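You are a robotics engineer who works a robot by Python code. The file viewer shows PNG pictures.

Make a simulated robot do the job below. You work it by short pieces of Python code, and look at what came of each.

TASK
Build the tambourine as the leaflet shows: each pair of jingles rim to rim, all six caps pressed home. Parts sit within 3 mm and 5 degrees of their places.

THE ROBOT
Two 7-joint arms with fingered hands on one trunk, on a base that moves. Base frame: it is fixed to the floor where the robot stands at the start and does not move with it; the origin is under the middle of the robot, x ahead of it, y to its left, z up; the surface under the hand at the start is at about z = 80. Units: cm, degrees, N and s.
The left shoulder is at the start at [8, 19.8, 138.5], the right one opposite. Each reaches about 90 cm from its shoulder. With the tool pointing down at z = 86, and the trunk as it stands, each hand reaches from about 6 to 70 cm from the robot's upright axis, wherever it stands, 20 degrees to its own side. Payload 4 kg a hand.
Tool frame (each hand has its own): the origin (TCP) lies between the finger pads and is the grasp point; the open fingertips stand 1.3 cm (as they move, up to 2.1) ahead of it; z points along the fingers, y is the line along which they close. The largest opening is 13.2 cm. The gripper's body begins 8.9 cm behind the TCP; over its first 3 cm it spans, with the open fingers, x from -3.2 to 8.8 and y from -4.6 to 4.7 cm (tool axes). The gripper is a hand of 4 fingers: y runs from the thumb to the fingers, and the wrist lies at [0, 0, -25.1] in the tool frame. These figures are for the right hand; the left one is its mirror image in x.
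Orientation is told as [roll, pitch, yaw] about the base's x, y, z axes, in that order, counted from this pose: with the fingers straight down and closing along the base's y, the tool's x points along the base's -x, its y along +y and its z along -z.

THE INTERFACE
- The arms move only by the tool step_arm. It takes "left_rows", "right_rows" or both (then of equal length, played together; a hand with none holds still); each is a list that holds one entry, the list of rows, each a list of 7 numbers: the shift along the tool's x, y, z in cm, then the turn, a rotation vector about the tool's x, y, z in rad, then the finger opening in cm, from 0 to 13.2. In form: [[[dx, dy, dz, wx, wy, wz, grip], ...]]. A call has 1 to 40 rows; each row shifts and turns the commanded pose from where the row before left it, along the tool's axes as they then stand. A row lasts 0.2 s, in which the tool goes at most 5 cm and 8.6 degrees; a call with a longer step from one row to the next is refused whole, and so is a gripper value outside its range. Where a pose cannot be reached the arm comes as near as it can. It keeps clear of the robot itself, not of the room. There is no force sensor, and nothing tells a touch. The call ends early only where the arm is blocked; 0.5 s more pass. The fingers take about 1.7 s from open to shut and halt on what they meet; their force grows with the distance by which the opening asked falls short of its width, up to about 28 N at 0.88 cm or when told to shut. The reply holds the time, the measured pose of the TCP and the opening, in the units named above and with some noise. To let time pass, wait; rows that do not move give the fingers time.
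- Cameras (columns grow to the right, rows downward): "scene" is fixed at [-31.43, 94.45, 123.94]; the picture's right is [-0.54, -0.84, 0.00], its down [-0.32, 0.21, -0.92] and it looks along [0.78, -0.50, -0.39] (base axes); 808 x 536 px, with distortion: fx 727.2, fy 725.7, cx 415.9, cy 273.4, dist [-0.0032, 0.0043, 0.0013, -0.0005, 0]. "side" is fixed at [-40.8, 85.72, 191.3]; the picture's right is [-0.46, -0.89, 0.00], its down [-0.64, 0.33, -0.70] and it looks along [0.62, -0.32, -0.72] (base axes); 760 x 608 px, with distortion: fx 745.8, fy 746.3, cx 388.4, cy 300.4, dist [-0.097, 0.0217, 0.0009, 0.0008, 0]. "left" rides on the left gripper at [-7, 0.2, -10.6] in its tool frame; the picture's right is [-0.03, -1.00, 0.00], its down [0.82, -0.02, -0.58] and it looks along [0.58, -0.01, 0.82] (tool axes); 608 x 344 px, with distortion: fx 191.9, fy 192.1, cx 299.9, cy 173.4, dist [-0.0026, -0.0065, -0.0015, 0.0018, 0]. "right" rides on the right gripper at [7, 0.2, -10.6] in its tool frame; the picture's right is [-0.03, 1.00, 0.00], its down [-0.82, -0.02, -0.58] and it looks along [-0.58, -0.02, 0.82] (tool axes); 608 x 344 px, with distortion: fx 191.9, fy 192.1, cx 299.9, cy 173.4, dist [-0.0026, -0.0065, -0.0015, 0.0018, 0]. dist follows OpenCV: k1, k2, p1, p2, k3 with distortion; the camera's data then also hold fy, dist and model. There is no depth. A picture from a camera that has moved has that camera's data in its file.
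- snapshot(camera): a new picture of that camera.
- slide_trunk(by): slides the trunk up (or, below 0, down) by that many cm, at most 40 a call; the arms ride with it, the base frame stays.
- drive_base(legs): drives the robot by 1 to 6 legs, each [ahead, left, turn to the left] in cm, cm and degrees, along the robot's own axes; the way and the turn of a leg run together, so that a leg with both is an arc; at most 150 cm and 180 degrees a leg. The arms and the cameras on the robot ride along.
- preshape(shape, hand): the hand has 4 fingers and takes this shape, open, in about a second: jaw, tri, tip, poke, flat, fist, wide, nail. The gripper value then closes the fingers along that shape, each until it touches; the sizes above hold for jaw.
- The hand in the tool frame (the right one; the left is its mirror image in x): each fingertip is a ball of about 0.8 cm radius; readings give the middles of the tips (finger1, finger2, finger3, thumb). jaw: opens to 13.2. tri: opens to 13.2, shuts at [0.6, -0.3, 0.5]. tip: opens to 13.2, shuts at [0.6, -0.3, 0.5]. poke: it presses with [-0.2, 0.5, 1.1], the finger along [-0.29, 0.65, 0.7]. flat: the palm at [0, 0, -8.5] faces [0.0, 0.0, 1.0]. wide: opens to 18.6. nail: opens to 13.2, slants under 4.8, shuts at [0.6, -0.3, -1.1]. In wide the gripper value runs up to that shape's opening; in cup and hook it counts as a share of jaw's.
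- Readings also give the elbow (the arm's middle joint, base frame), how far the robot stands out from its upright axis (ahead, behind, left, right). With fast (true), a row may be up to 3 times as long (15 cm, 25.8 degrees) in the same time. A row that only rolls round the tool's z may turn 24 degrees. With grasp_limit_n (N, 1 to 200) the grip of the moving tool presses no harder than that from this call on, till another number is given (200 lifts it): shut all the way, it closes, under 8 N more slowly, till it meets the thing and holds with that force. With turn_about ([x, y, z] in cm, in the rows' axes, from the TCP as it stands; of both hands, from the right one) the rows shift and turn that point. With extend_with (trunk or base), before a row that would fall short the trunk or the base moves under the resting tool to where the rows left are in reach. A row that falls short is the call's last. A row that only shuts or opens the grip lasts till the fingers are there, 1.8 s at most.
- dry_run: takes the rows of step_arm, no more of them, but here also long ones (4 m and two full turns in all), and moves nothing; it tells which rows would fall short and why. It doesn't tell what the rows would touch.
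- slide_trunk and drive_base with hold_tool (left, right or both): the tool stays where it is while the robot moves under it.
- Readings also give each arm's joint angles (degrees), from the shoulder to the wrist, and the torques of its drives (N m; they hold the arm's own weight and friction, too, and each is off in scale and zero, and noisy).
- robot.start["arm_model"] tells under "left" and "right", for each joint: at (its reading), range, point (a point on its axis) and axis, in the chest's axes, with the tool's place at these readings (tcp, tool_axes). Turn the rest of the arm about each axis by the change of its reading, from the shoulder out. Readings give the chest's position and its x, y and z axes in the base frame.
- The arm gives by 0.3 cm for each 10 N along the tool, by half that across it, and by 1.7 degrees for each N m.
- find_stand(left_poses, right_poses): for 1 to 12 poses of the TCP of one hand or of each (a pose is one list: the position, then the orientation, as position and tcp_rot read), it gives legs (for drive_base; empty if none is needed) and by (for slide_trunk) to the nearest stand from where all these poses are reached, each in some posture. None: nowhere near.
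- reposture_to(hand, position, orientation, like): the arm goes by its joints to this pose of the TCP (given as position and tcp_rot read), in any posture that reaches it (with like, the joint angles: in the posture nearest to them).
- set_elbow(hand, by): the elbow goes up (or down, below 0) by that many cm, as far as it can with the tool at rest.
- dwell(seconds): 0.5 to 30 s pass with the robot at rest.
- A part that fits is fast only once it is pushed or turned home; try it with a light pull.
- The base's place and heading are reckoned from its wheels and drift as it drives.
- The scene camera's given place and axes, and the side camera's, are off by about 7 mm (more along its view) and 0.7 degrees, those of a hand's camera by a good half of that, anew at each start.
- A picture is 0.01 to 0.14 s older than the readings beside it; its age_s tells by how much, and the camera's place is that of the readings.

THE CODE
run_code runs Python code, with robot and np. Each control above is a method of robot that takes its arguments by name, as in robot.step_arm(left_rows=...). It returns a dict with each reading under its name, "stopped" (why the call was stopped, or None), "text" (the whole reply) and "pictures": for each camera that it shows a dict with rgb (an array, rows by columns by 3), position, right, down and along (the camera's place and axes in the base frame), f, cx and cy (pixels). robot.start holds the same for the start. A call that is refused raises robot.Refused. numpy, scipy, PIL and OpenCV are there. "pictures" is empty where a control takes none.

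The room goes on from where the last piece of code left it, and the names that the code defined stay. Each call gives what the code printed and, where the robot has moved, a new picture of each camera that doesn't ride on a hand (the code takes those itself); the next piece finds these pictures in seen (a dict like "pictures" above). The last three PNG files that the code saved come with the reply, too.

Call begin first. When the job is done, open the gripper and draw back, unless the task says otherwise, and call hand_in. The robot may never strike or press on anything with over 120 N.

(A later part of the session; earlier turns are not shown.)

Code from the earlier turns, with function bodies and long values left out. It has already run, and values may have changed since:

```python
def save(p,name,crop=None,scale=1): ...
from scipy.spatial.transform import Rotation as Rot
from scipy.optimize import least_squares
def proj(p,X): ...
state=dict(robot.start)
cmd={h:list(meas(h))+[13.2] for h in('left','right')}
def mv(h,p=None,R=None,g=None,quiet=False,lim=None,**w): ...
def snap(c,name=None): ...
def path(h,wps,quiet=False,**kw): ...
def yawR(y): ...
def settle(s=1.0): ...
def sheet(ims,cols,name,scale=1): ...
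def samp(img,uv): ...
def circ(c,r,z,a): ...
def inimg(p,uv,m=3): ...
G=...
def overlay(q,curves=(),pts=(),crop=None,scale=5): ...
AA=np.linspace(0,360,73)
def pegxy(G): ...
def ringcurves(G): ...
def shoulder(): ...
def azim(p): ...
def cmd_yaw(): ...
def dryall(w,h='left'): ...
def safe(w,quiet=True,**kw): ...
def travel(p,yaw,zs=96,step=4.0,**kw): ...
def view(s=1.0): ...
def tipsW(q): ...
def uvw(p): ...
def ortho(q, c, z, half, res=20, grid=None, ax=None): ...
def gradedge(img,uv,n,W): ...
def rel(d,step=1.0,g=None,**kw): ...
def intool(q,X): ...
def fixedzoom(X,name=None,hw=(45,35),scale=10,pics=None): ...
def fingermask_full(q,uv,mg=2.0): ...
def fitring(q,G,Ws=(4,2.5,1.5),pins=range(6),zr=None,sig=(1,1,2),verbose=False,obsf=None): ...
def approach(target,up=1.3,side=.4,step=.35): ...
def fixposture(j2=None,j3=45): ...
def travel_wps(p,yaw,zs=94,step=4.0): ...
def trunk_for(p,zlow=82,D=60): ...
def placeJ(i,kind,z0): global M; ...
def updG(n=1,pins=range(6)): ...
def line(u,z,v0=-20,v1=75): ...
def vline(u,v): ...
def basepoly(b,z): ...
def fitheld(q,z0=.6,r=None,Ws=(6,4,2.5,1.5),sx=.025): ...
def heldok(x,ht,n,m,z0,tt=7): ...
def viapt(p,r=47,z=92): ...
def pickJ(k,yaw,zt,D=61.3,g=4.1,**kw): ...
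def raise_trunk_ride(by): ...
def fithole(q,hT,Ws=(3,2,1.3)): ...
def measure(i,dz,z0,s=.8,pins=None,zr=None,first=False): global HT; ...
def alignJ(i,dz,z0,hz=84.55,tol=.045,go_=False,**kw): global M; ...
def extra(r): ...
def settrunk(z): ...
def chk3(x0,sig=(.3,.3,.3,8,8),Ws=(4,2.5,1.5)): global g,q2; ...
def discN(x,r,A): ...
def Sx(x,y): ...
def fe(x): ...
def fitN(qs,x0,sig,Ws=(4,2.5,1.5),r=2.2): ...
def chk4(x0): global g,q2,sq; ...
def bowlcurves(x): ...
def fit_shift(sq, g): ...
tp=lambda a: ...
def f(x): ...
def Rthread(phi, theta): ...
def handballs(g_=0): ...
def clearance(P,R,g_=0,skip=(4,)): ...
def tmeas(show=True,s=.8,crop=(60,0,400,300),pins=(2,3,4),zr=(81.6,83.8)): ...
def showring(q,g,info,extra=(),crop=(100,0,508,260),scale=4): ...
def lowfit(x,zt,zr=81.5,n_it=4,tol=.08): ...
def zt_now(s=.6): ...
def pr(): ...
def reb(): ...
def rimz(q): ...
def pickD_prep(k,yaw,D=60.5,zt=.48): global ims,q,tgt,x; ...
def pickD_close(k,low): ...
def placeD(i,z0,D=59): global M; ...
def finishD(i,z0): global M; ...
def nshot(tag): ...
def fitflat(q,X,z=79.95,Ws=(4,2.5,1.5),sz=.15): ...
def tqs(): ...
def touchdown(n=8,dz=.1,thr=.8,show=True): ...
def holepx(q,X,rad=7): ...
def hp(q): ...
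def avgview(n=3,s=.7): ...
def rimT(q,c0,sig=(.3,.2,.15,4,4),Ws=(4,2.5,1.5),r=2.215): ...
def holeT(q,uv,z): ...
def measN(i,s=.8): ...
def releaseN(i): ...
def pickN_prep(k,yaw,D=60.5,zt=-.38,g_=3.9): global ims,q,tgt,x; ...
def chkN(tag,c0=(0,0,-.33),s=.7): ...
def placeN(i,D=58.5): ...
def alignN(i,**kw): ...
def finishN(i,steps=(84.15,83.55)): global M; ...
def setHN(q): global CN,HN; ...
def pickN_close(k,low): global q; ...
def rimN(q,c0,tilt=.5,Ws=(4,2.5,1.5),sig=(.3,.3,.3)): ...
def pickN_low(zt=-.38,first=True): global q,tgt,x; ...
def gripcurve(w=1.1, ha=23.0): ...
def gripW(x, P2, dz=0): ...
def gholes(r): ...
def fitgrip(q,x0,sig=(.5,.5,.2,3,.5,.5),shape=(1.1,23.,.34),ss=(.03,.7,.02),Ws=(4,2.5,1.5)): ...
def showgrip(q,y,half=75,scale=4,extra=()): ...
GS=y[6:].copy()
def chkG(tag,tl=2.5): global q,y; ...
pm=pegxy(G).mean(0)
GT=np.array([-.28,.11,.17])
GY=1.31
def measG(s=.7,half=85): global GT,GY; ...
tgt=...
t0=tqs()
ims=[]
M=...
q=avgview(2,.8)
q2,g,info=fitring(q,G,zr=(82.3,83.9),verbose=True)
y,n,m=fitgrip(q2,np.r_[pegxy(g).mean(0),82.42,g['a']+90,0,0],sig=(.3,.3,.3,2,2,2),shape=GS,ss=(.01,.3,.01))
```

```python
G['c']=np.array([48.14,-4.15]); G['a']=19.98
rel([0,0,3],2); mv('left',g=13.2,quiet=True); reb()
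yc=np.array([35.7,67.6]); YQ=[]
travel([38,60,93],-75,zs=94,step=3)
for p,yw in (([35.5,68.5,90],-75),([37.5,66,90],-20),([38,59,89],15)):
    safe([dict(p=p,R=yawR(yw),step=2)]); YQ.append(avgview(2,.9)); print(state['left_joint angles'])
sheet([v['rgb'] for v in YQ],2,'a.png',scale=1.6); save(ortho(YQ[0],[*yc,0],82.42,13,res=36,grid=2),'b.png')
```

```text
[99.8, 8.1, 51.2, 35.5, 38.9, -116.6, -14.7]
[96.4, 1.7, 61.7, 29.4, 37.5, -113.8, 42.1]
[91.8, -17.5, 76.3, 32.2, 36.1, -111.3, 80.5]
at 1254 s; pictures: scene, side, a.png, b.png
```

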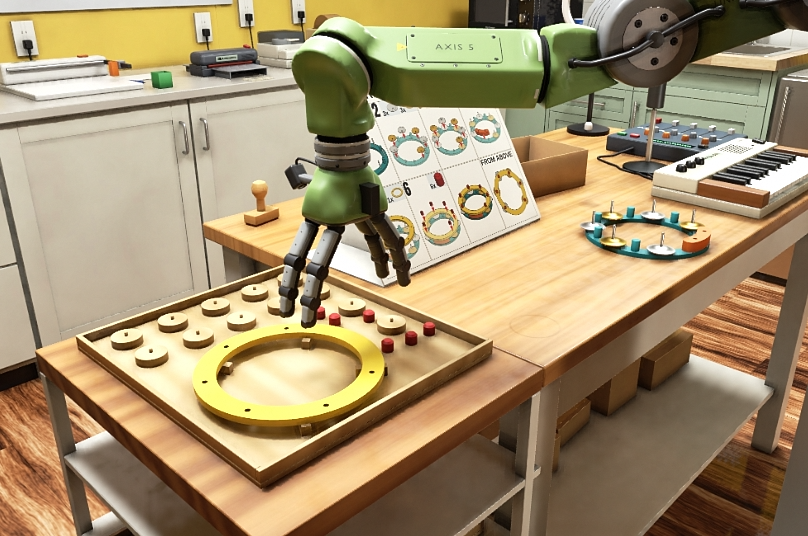

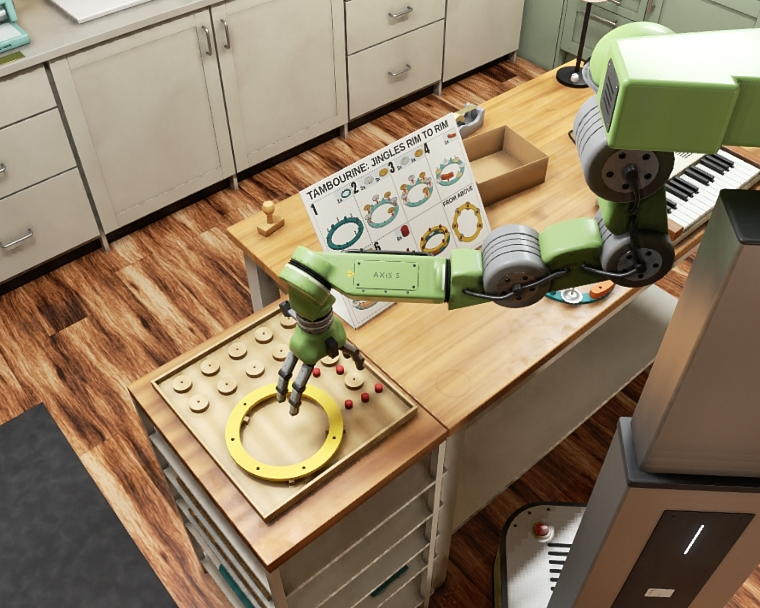

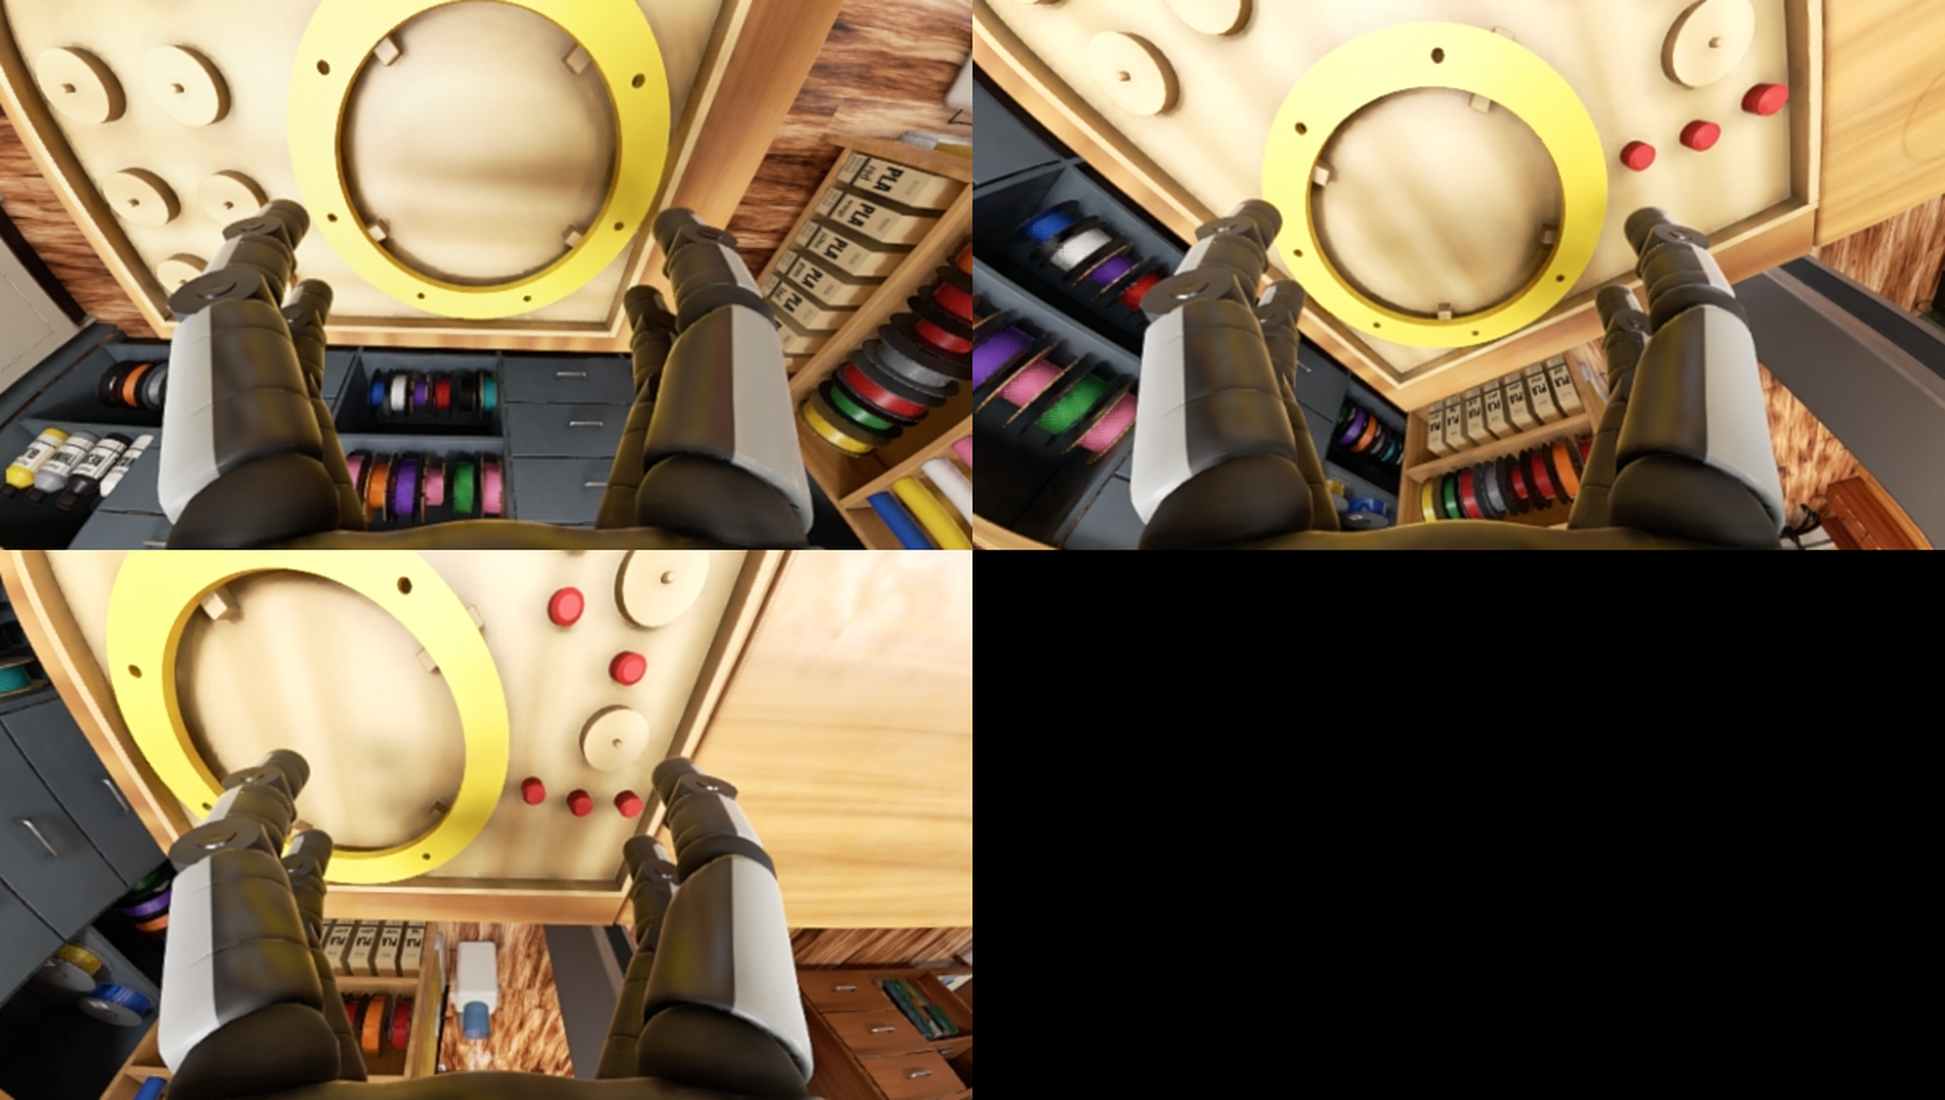

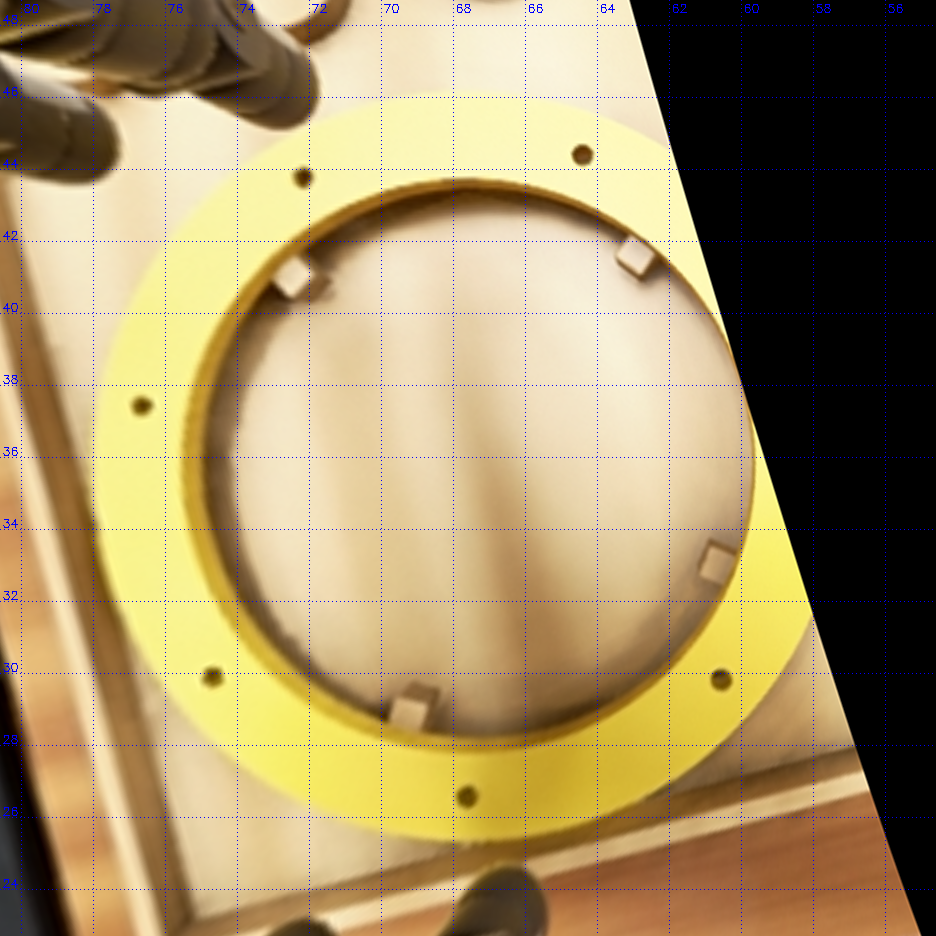

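```python
def YR(x): return Rot.from_rotvec(np.radians([x[4],x[5],0])).as_matrix()@Rot.from_euler('z',x[3],degrees=True).as_matrix()
def yW(x,L): return x[:3]+L@YR(x).T
HA=np.radians([125,75,25,-25,-75,-125]); YH=np.c_[9.158*np.cos(HA),9.158*np.sin(HA),np.zeros(6)]
def yL(kind,A,sh,z=0):
    t=np.radians(A)
    if kind in('o','i'): r=sh[0] if kind=='o' else sh[1]; return np.c_[r*np.cos(t),r*np.sin(t),np.zeros(len(t))+z]
    return YH[kind]+np.c_[sh[2]*np.cos(t),sh[2]*np.sin(t),np.zeros(len(t))+z]
YS=np.array([10.36,7.96,.29])
def fitY(q,x0,sig=(.5,.5,.2,2,.5,.5),ss=(.002,.002,.002),Ws=(4,2.5,1.5),holes=range(6),TH=.8):
    y0=np.r_[x0,YS]; y=y0.copy(); img=q['rgb'].astype(float); SG=np.r_[sig,ss]
    yel=(img[...,0]+img[...,1])/2-img[...,2]
    for W in Ws:
        ob=[]
        for kind in ['o','i']+list(holes):
            A=np.arange(0,360,3.) if kind in('o','i') else np.arange(0,360,24.)
            X=yW(y,yL(kind,A,y[6:])); vis=((X-q['position'])@q['along'])>3
            uv=proj(q,X); T_=proj(q,yW(y,yL(kind,A+.3,y[6:])))-uv; T_/=np.linalg.norm(T_,axis=1,keepdims=True); n=np.stack([T_[:,1],-T_[:,0]],1)
            sh2=y[6:]+np.array([.05,-.05,-.03]); n*=np.sign(((proj(q,yW(y,yL(kind,A,sh2)))-uv)*n).sum(1))[:,None]   # points away from the top face
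            vis&=inimg(q,uv,8); uv=np.where(vis[:,None],uv,100.)
            off,ok,b=gradedge(img,uv,n,W if kind in('o','i') else min(W,2.)); e=uv+off[:,None]*n
            ok&=vis&fingermask_full(q,uv)&(samp(yel,e-2*n)>45)&(samp(img,e-2*n)[:,0]>130)
            if kind in('o','i'):
                wall=((proj(q,yW(y,yL(kind,A,y[6:],-TH)))-uv)*n).sum(1); ok&=(wall<-.2)|(wall>2.5)
            if ok.any(): ob.append((kind,A[ok],e[ok],n[ok]))
        def res(v): return np.concatenate([((proj(q,yW(v,yL(k_,A,v[6:])))-e)*n).sum(1) for k_,A,e,n in ob])
        def f(v): a=res(v)/.3; return np.r_[np.sign(a)*np.sqrt(np.log1p(a*a)),(v-y0)/SG]
        s=least_squares(f,y); y=s.x
    return y,{k_:len(A) for k_,A,e,n in ob},float(np.median(abs(res(y)))),np.sqrt(np.diag(np.linalg.inv(s.jac.T@s.jac)))[:6],ob
def ycurves(q,y,col=3):
    cs=[]
    for kind in ['o','i']+list(range(6)):
        X=yW(y,yL(kind,np.arange(0,361,3.),y[6:])); ok=((X-q['position'])@q['along'])>3
        if ok.all(): cs.append((X,col))
        elif ok.any(): k_=np.argmin(ok); cs.append((np.roll(X,-k_,0)[np.roll(ok,-k_)],col))
    return cs
out=[]
for v in YQ:
    y,n,m,sd,ob=fitY(v,np.r_[35.7,67.65,82.4,104.6,0,0],ss=(.1,.1,.05)); print(y,n,round(m,2),sd); out.append(y)
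save(overlay(v,ycurves(v,y),crop=(40,0,400,240),scale=4),'a.png')
```

```text
[ 35.77  67.57  82.5  104.82   0.03   0.12  10.36   7.94   0.29] {'o': 62, 'i': 86, 0: 12, 1: 12, 2: 14, 3: 10, 4: 10, 5: 14} 0.09 [0.01 0.01 0.01 0.03 0.07 0.08]
[ 35.77  67.57  82.58 104.76  -0.11   0.11  10.37   7.94   0.27] {'o': 81, 'i': 74, 0: 13, 1: 12, 2: 13, 3: 13, 4: 15, 5: 12} 0.09 [0.01 0.01 0.01 0.04 0.06 0.07]
[ 35.76  67.5   82.5  104.76  -0.17   0.17  10.36   7.94   0.28] {'o': 51, 'i': 68, 0: 12, 3: 12, 5: 10} 0.08 [0.01 0.01 0.01 0.04 0.05 0.08]
at 1254 s; pictures: a.png
```

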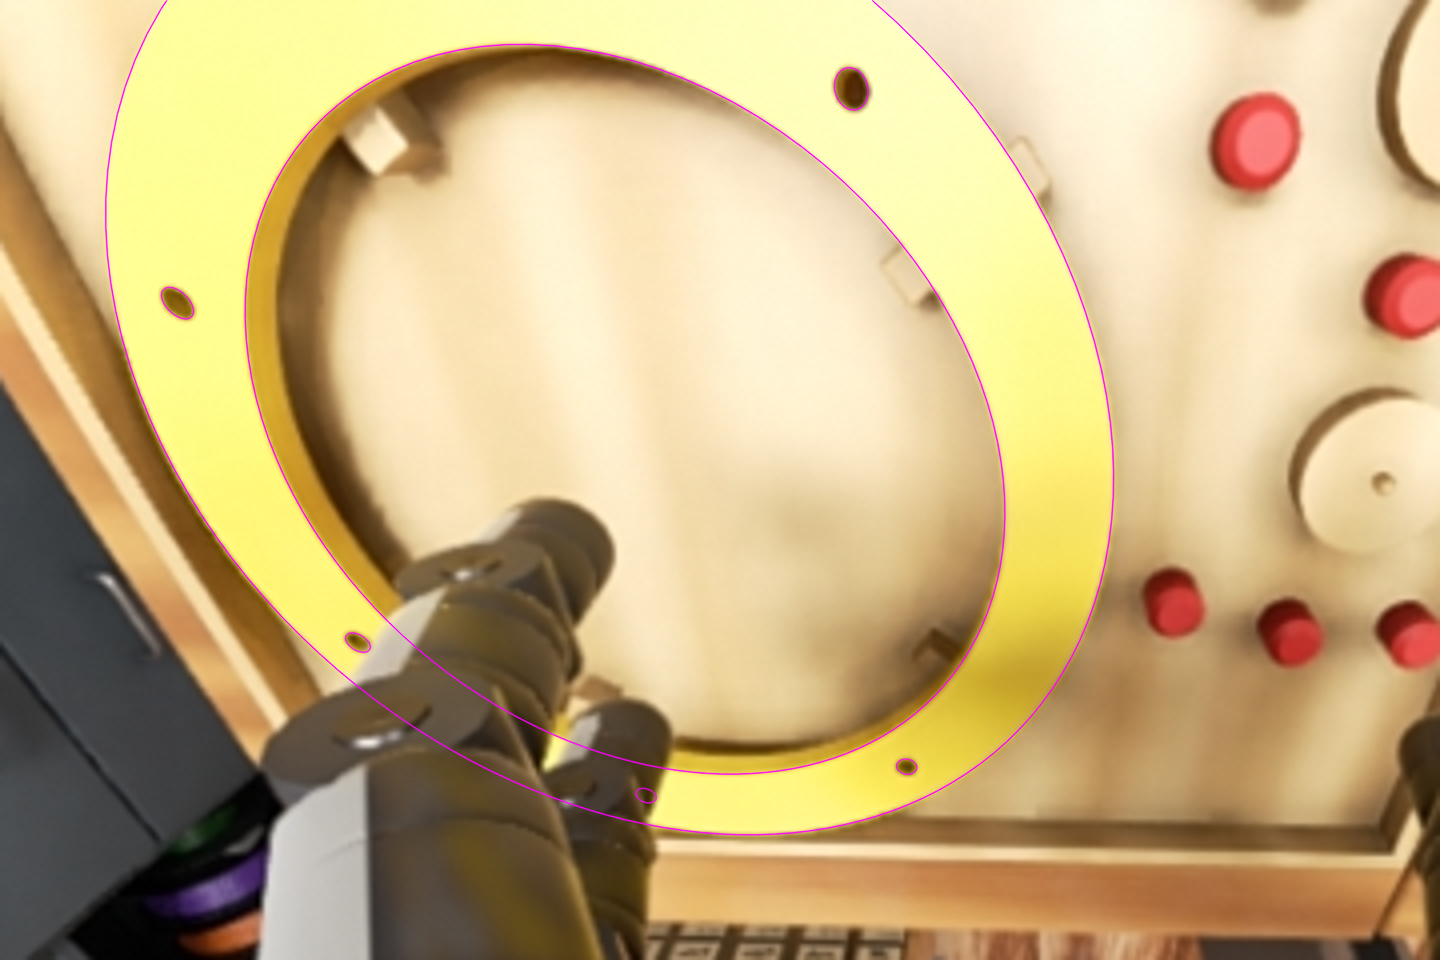

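```python
YS=np.array([10.36,7.94,.285]); y=np.r_[35.77,67.55,82.52,104.8,0,0]
GA=7.0
def ygrasp(y): a=np.radians(y[3]+180+GA); return y[:2]+8.96*np.array([np.cos(a),np.sin(a)])
mv('left',g=3.5,quiet=True)
yw=y[3]-90+GA
path('left',[dict(p=[*ygrasp(y),85.2],R=yawR(yw),step=1.2)],quiet=True)
q=avgview(2,.8); y,n,m,sd,ob=fitY(q,y[:6]); P,R=q['base']; print(y,n,m,'err',ygrasp(y)-P[:2],P,np.degrees(np.arctan2(R[1,0],R[0,0]))-180-(y[3]-90+GA))
rel([*(ygrasp(y)-P[:2]),y[2]+1.4-P[2]],.4)
q=avgview(2,.8); y,n,m,sd,ob=fitY(q,y[:6]); P,R=q['base']; t0=tqs(); print(y,n,m,'err',ygrasp(y)-P[:2],P)
rel([*(ygrasp(y)-P[:2])*.7,y[2]+.12-P[2]],.25)
q=avgview(2,.8); y,n,m,sd,ob=fitY(q,y[:6]); P,R=q['base']; print(y,n,m,'err',ygrasp(y)-P[:2],P,'top in tool z',P[2]-y[2],tqs()-t0)
cs=[(yW(y,yL('i',np.arange(-60,100,3.),y[6:],-th)),c_) for th,c_ in((.7,1),(.9,2))]
save(overlay(q,ycurves(q,y)+cs,crop=(20,0,420,280),scale=4),'a.png'); fixedzoom(P,'b.png',hw=(60,40),scale=7)
```

```text
[ 35.72  67.53  82.52 104.67  -0.06   0.16  10.36   7.94   0.29] {'o': 49, 'i': 63, 2: 13, 3: 10, 5: 12} 0.07140624947668227 err [ 0.07 -0.07] [38.96 59.27 85.09] -359.8824980101182
[ 35.74  67.58  82.41 104.71  -0.17   0.1   10.36   7.94   0.29] {'o': 35, 'i': 61, 0: 4, 2: 14, 3: 8, 5: 9} 0.06716520527242192 err [ 0.06 -0.01] [39.   59.26 83.76]
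[ 35.69  67.51  82.35 104.77  -0.13   0.13  10.36   7.94   0.29] {'o': 35, 'i': 63, 0: 10, 2: 13, 5: 7} 0.0719200264743705 err [-0.05  0.03] [39.07 59.16 82.54] top in tool z 0.18682505408359873 [ 0.03 -0.07 -0.12]
at 1262 s; pictures: scene, side, a.png, b.png
```

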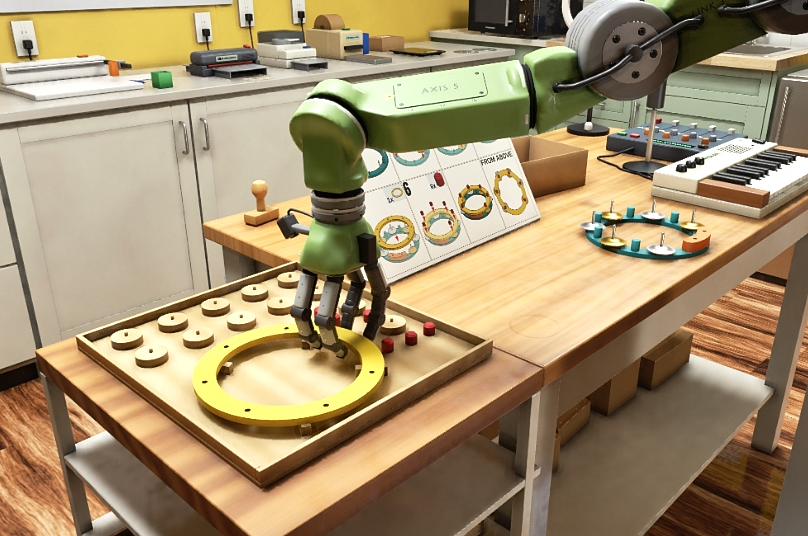

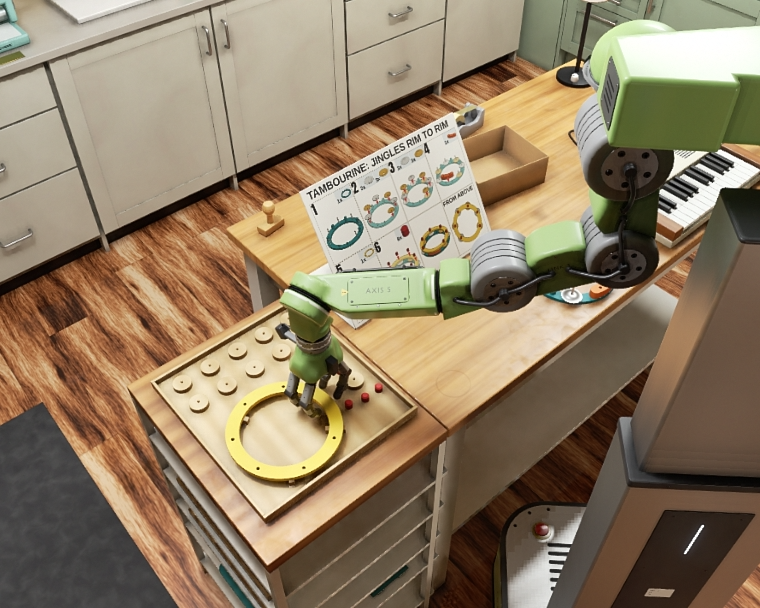

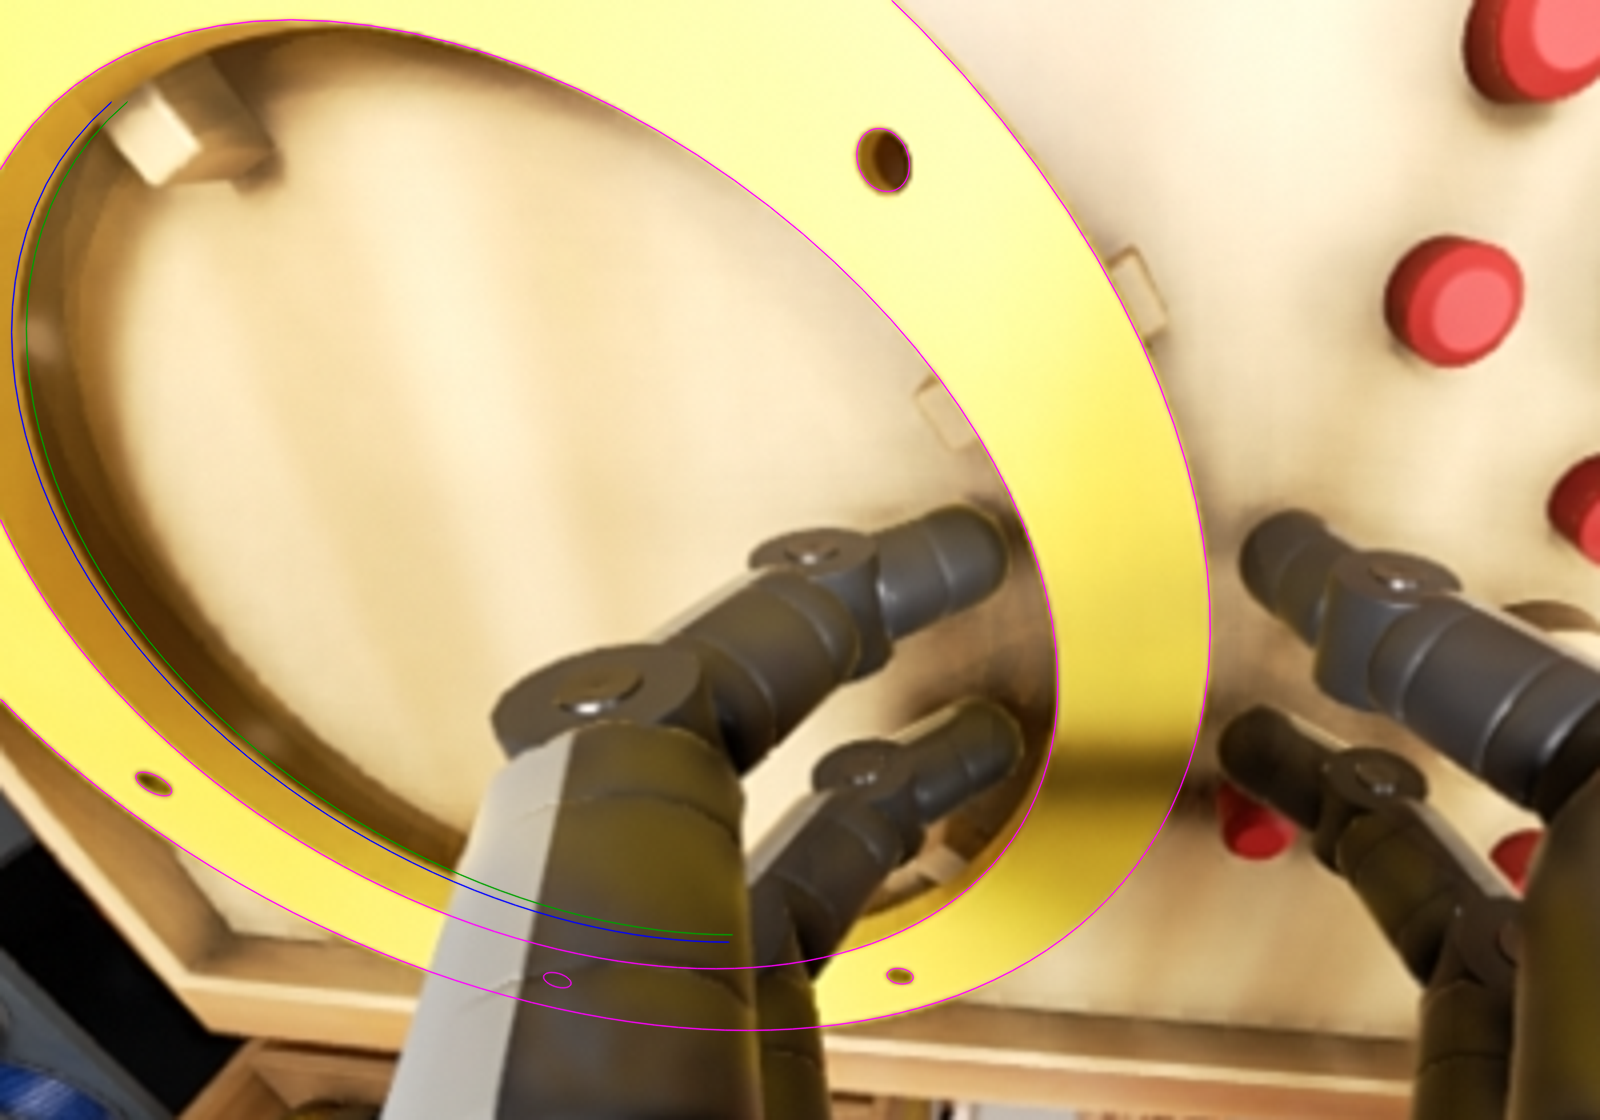

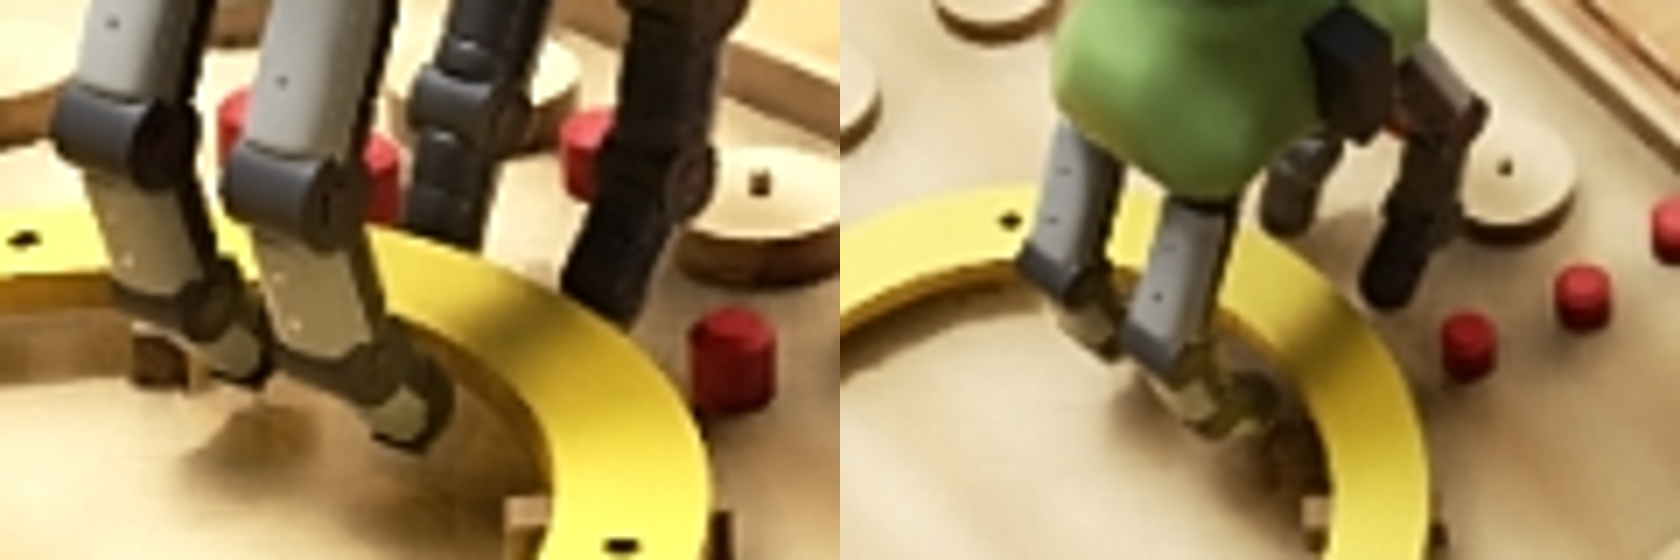

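```python
def ytool(q,y):
    P,R=q['base']; Rl=R.T@YR(y); return intool(q,y[:3]),Rl
def yfrom(q):
    P,R=q['base']; Rw=R@YRL; a=np.degrees(np.arctan2(Rw[1,0],Rw[0,0])); rv=np.degrees(Rot.from_matrix(Rw@Rot.from_euler('z',-a,degrees=True).as_matrix()).as_rotvec())
    return np.r_[P+R@YT,a,rv[:2]]
def chkY(tag,s=.7,sig=(.3,.3,.4,1.5,2,2)):
    global q,y,YT,YRL
    q=view(s); y,n,m,sd,ob=fitY(q,yfrom(q),sig=sig,Ws=(6,4,2.5,1.5)); YT,YRL=ytool(q,y); nT=YRL[:,2]
    gp=intool(q,yW(y,np.array([[9.15*np.cos(np.radians(180+GA)),9.15*np.sin(np.radians(180+GA)),0]]))[0])
    print(tag,state['left_grip_width'],'c tool',YT,'band',gp,'n tool deg',np.degrees(nT[:2]).round(2),'world tilt',y[4:6],'a',y[3].round(2),n,round(m,2))
rel([-.03,.02,-.15],.08); q=view(.6); y,n,m,sd,ob=fitY(q,y[:6]); YT,YRL=ytool(q,y); chkY('open')
mv('left',g=1.2,lim=4,quiet=True); chkY('4N')
mv('left',g=0.8,lim=28,quiet=True,n=3); chkY('28N'); print(state['left_fingertips'])
rel([0,0,.6],.2); chkY('lift.6')
rel([0,0,1.0],.3); chkY('lift1.6'); chkY('wait',3)
save(overlay(q,ycurves(q,y),crop=(20,0,420,280),scale=3.5),'a.png'); fixedzoom(y[:3],'b.png',hw=(130,90),scale=3)
```

```text
open 3.4 c tool [-0.06  8.95  0.04] band [-0.03 -0.2   0.02] n tool deg [0.27 0.14] world tilt [-0.13  0.13] a 104.66 {'o': 34, 'i': 65, 0: 11, 2: 13, 5: 9} 0.09
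4N 2.17 c tool [-0.04  9.01  0.02] band [-0.05 -0.14 -0.02] n tool deg [0.23 0.2 ] world tilt [-0.2   0.14] a 104.87 {'o': 28, 'i': 55, 0: 3, 2: 11, 5: 12} 0.1
28N 2.23 c tool [-0.    9.05 -0.02] band [-0.07 -0.1  -0.12] n tool deg [0.11 0.61] world tilt [-0.61  0.06] a 105.18 {'o': 32, 'i': 52, 2: 13, 5: 8} 0.06
[[-1.77, 1.76, 0.31], [1.84, 1.77, 0.36], [1.79, -1.54, 0.42], [-1.92, -1.6, 0.35]]
lift.6 2.27 c tool [0.01 9.07 0.16] band [-0.07 -0.08 -0.13] n tool deg [0.01 1.81] world tilt [-1.86 -0.31] a 105.24 {'o': 28, 'i': 66, 2: 14, 5: 8} 0.07
lift1.6 2.28 c tool [-0.01  9.06  0.15] band [-0.05 -0.09 -0.14] n tool deg [0.08 1.83] world tilt [-1.85 -0.41] a 105.02 {'o': 26, 'i': 58, 2: 14, 5: 8} 0.07
wait 2.28 c tool [-0.    9.06  0.15] band [-0.05 -0.09 -0.14] n tool deg [0.1  1.82] world tilt [-1.59 -0.74] a 105.11 {'o': 27, 'i': 56, 2: 13, 5: 11} 0.07
at 1274 s; pictures: scene, side, a.png, b.png
```

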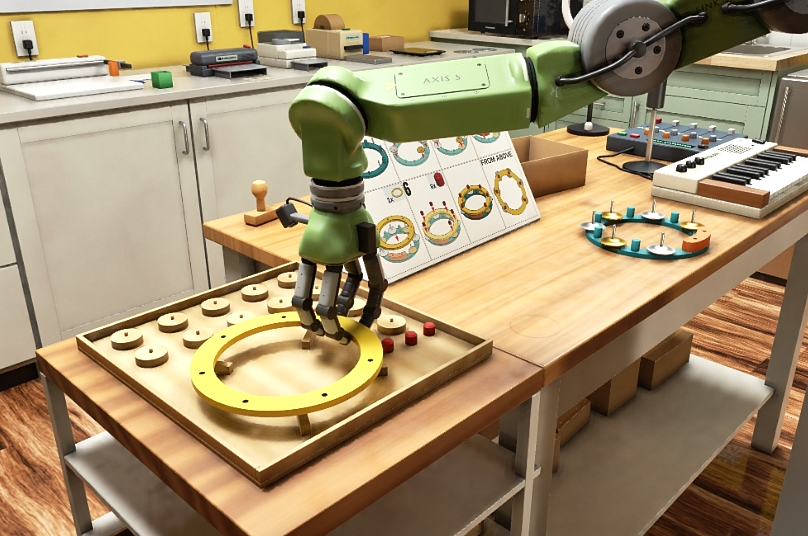

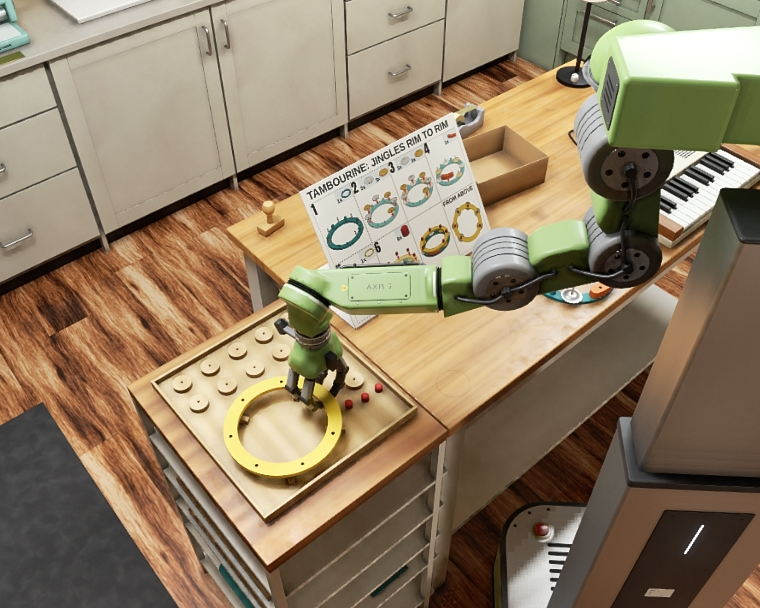

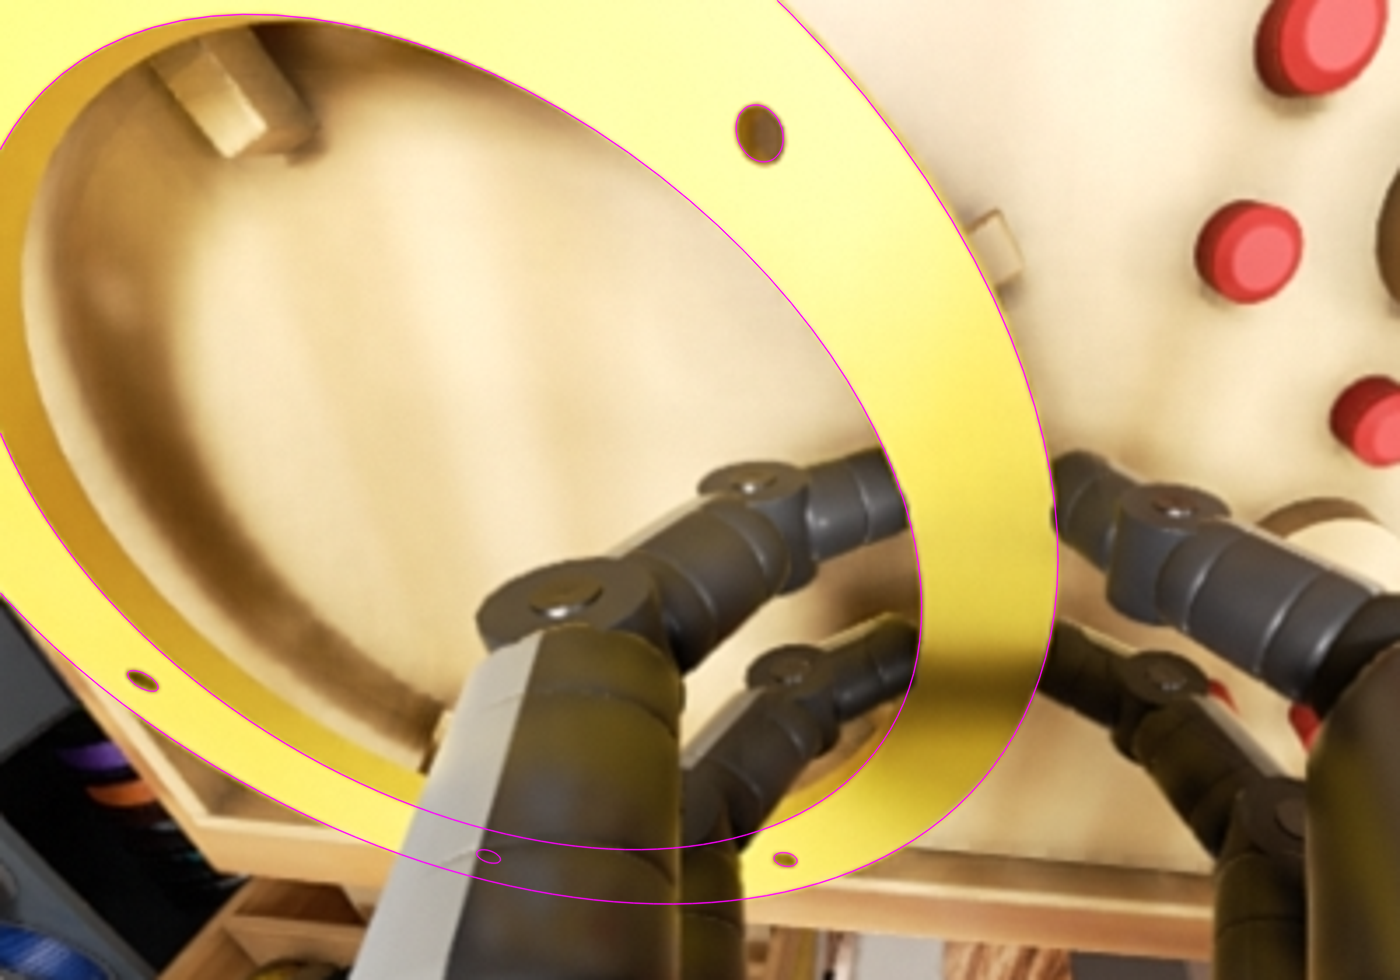

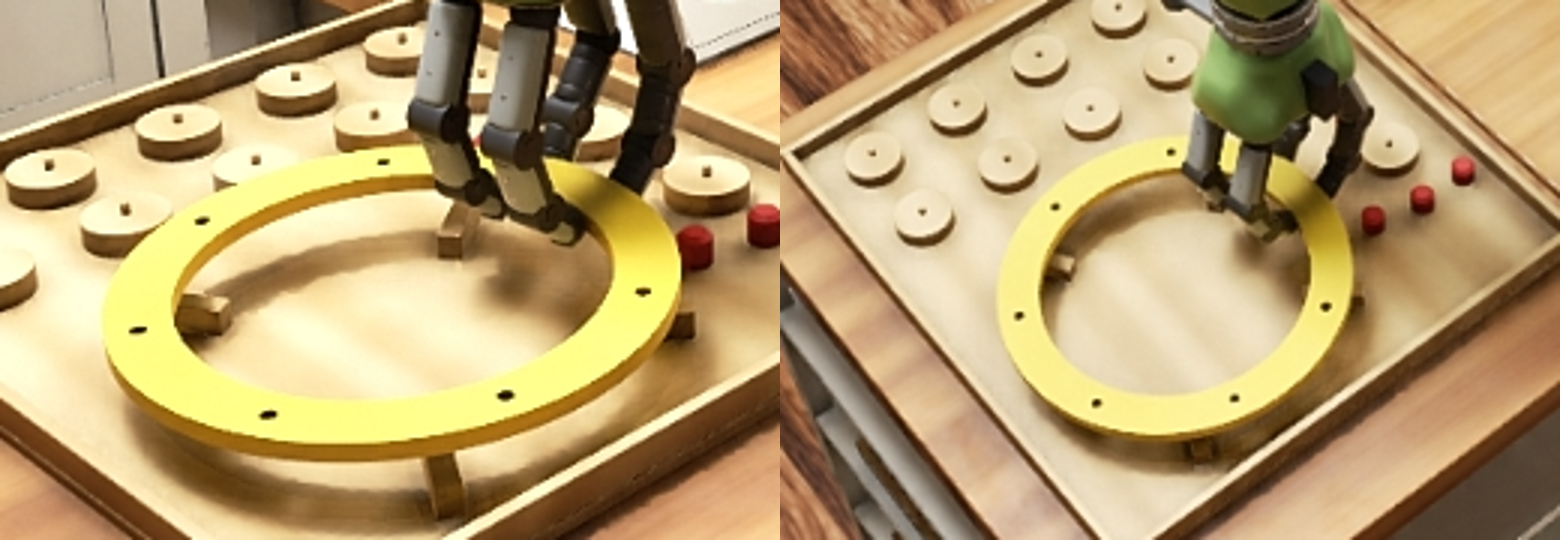

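```python
rel([0,0,3],1); 
S=shoulder(); yawF=G['a']-90+GA
PF=np.r_[G['c'],0]-yawR(yawF)@np.array([0,9.06,0]); print(PF,azim(PF),np.linalg.norm(PF[:2]-S),yawF,cmd['left'][0],q['base'][0])
def pol(a,r,z): return np.array([S[0]+r*np.cos(np.radians(a)),S[1]+r*np.sin(np.radians(a)),z])
way=[(59.5,42,91.5,22),(50,38.5,92,32),(40,37,92,40),(27,36.6,92,40),(14,36.5,92,36),(0,36.5,92,22),(-15,36.3,92,6),(-28,35.5,92,-14),(-41,36,91,-38)]
w=[dict(p=pol(a,r,z),R=yawR(yw),step=2.0,ang=4) for a,r,z,yw in way]+[dict(p=[PF[0],PF[1],89.5],R=yawR(yawF),step=1.6,ang=4)]
for a in w:
    c=a['p']+a['R']@np.array([0,9.06,0]); uv_=uvw(c); print(np.round(a['p'],1),'ring uv',np.round(uv_,1),'leaflet margin',round(63+.5*(c[2]-1.2-80)-uv_[0]-10.4,1))
print(dryall(w))
```

```text
[40.07 -8.26  0.  ] -53.69570082354592 38.00137639835115 -63.019999999999996 [39.18 59.18 87.25] [39.17 59.31 84.06]
[38.9 58.6 91.5] ring uv [50.7 56.3] leaflet margin 7.0
[42.3 51.9 92. ] ring uv [50.9 48.6] leaflet margin 7.1
[45.9 46.1 92. ] ring uv [51.8 41.7] leaflet margin 6.2
[50.2 39.  92. ] ring uv [54.2 33.7] leaflet margin 3.8
[53.  31.2 92. ] ring uv [55.6 25.8] leaflet margin 2.4
[54.1 22.4 92. ] ring uv [56.6 17.5] leaflet margin 1.4
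[52.6 13.  92. ] ring uv [55.5  8.7] leaflet margin 2.5
[48.9  5.7 92. ] ring uv [53.1  1.6] leaflet margin 4.9
[44.7 -1.3 91. ] ring uv [50.2 -6.5] leaflet margin 7.3
[40.1 -8.3 89.5] ring uv [ 45.7 -15.8] leaflet margin 11.1
every row is in reach
left fingertips at the last pose, as now bent (base frame): [[42.5, -9.0, 89.1], [40.8, -5.8, 89.1], [37.8, -7.3, 89.1], [39.5, -10.5, 89.1]]
at 1275 s; pictures: scene, side
```

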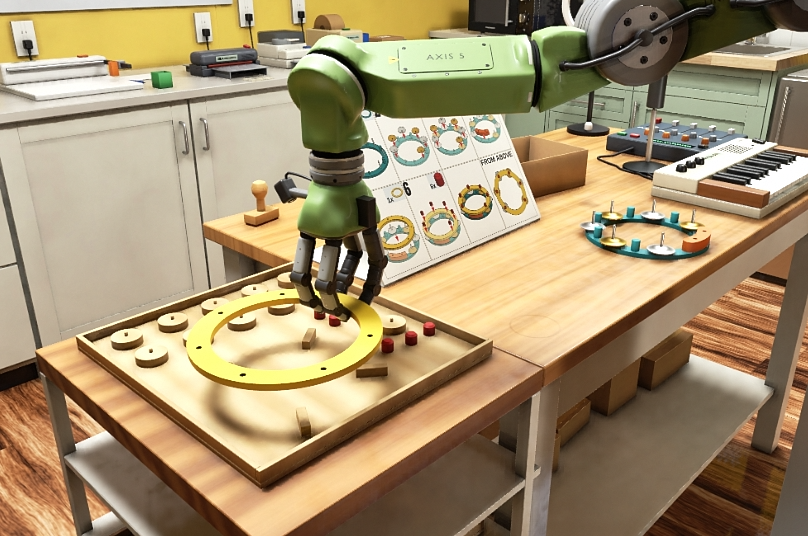

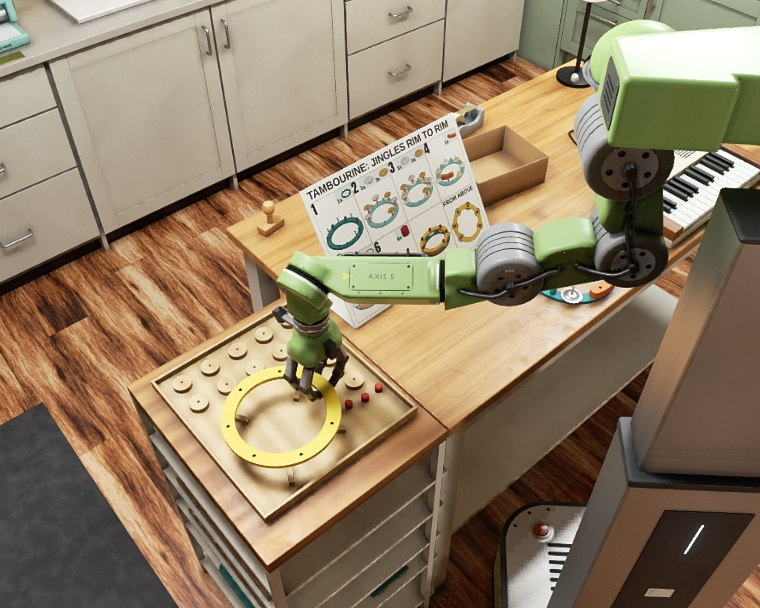

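```python
import inspect
chkY('pre')
print([ (np.round(a['p'],1).tolist(), a.get('step')) for a in w])
print(w[0].keys(), w[-1].keys())
s1=snap('scene'); s2=snap('side')
sheet([s1['rgb'],s2['rgb']],2,'a.png') if False else None
from PIL import Image
Image.fromarray(s1['rgb']).save('s1.png'); Image.fromarray(s2['rgb']).save('s2.png'); Image.fromarray(q['rgb']).resize((1216,688)).save('l.png')
```

```text
pre 2.28 c tool [0.   9.06 0.14] band [-0.03 -0.09 -0.14] n tool deg [0.04 1.77] world tilt [-1.56 -0.66] a 104.99 {'o': 31, 'i': 51, 2: 15, 5: 9} 0.11
[([38.9, 58.6, 91.5], 2.0), ([42.3, 51.9, 92.0], 2.0), ([45.9, 46.1, 92.0], 2.0), ([50.2, 39.0, 92.0], 2.0), ([53.0, 31.2, 92.0], 2.0), ([54.1, 22.4, 92.0], 2.0), ([52.6, 13.0, 92.0], 2.0), ([48.9, 5.7, 92.0], 2.0), ([44.7, -1.3, 91.0], 2.0), ([40.1, -8.3, 89.5], 1.6)]
dict_keys(['p', 'R', 'step', 'ang']) dict_keys(['p', 'R', 'step', 'ang'])
at 1275 s; pictures: scene, side, s1.png, s2.png, l.png
```

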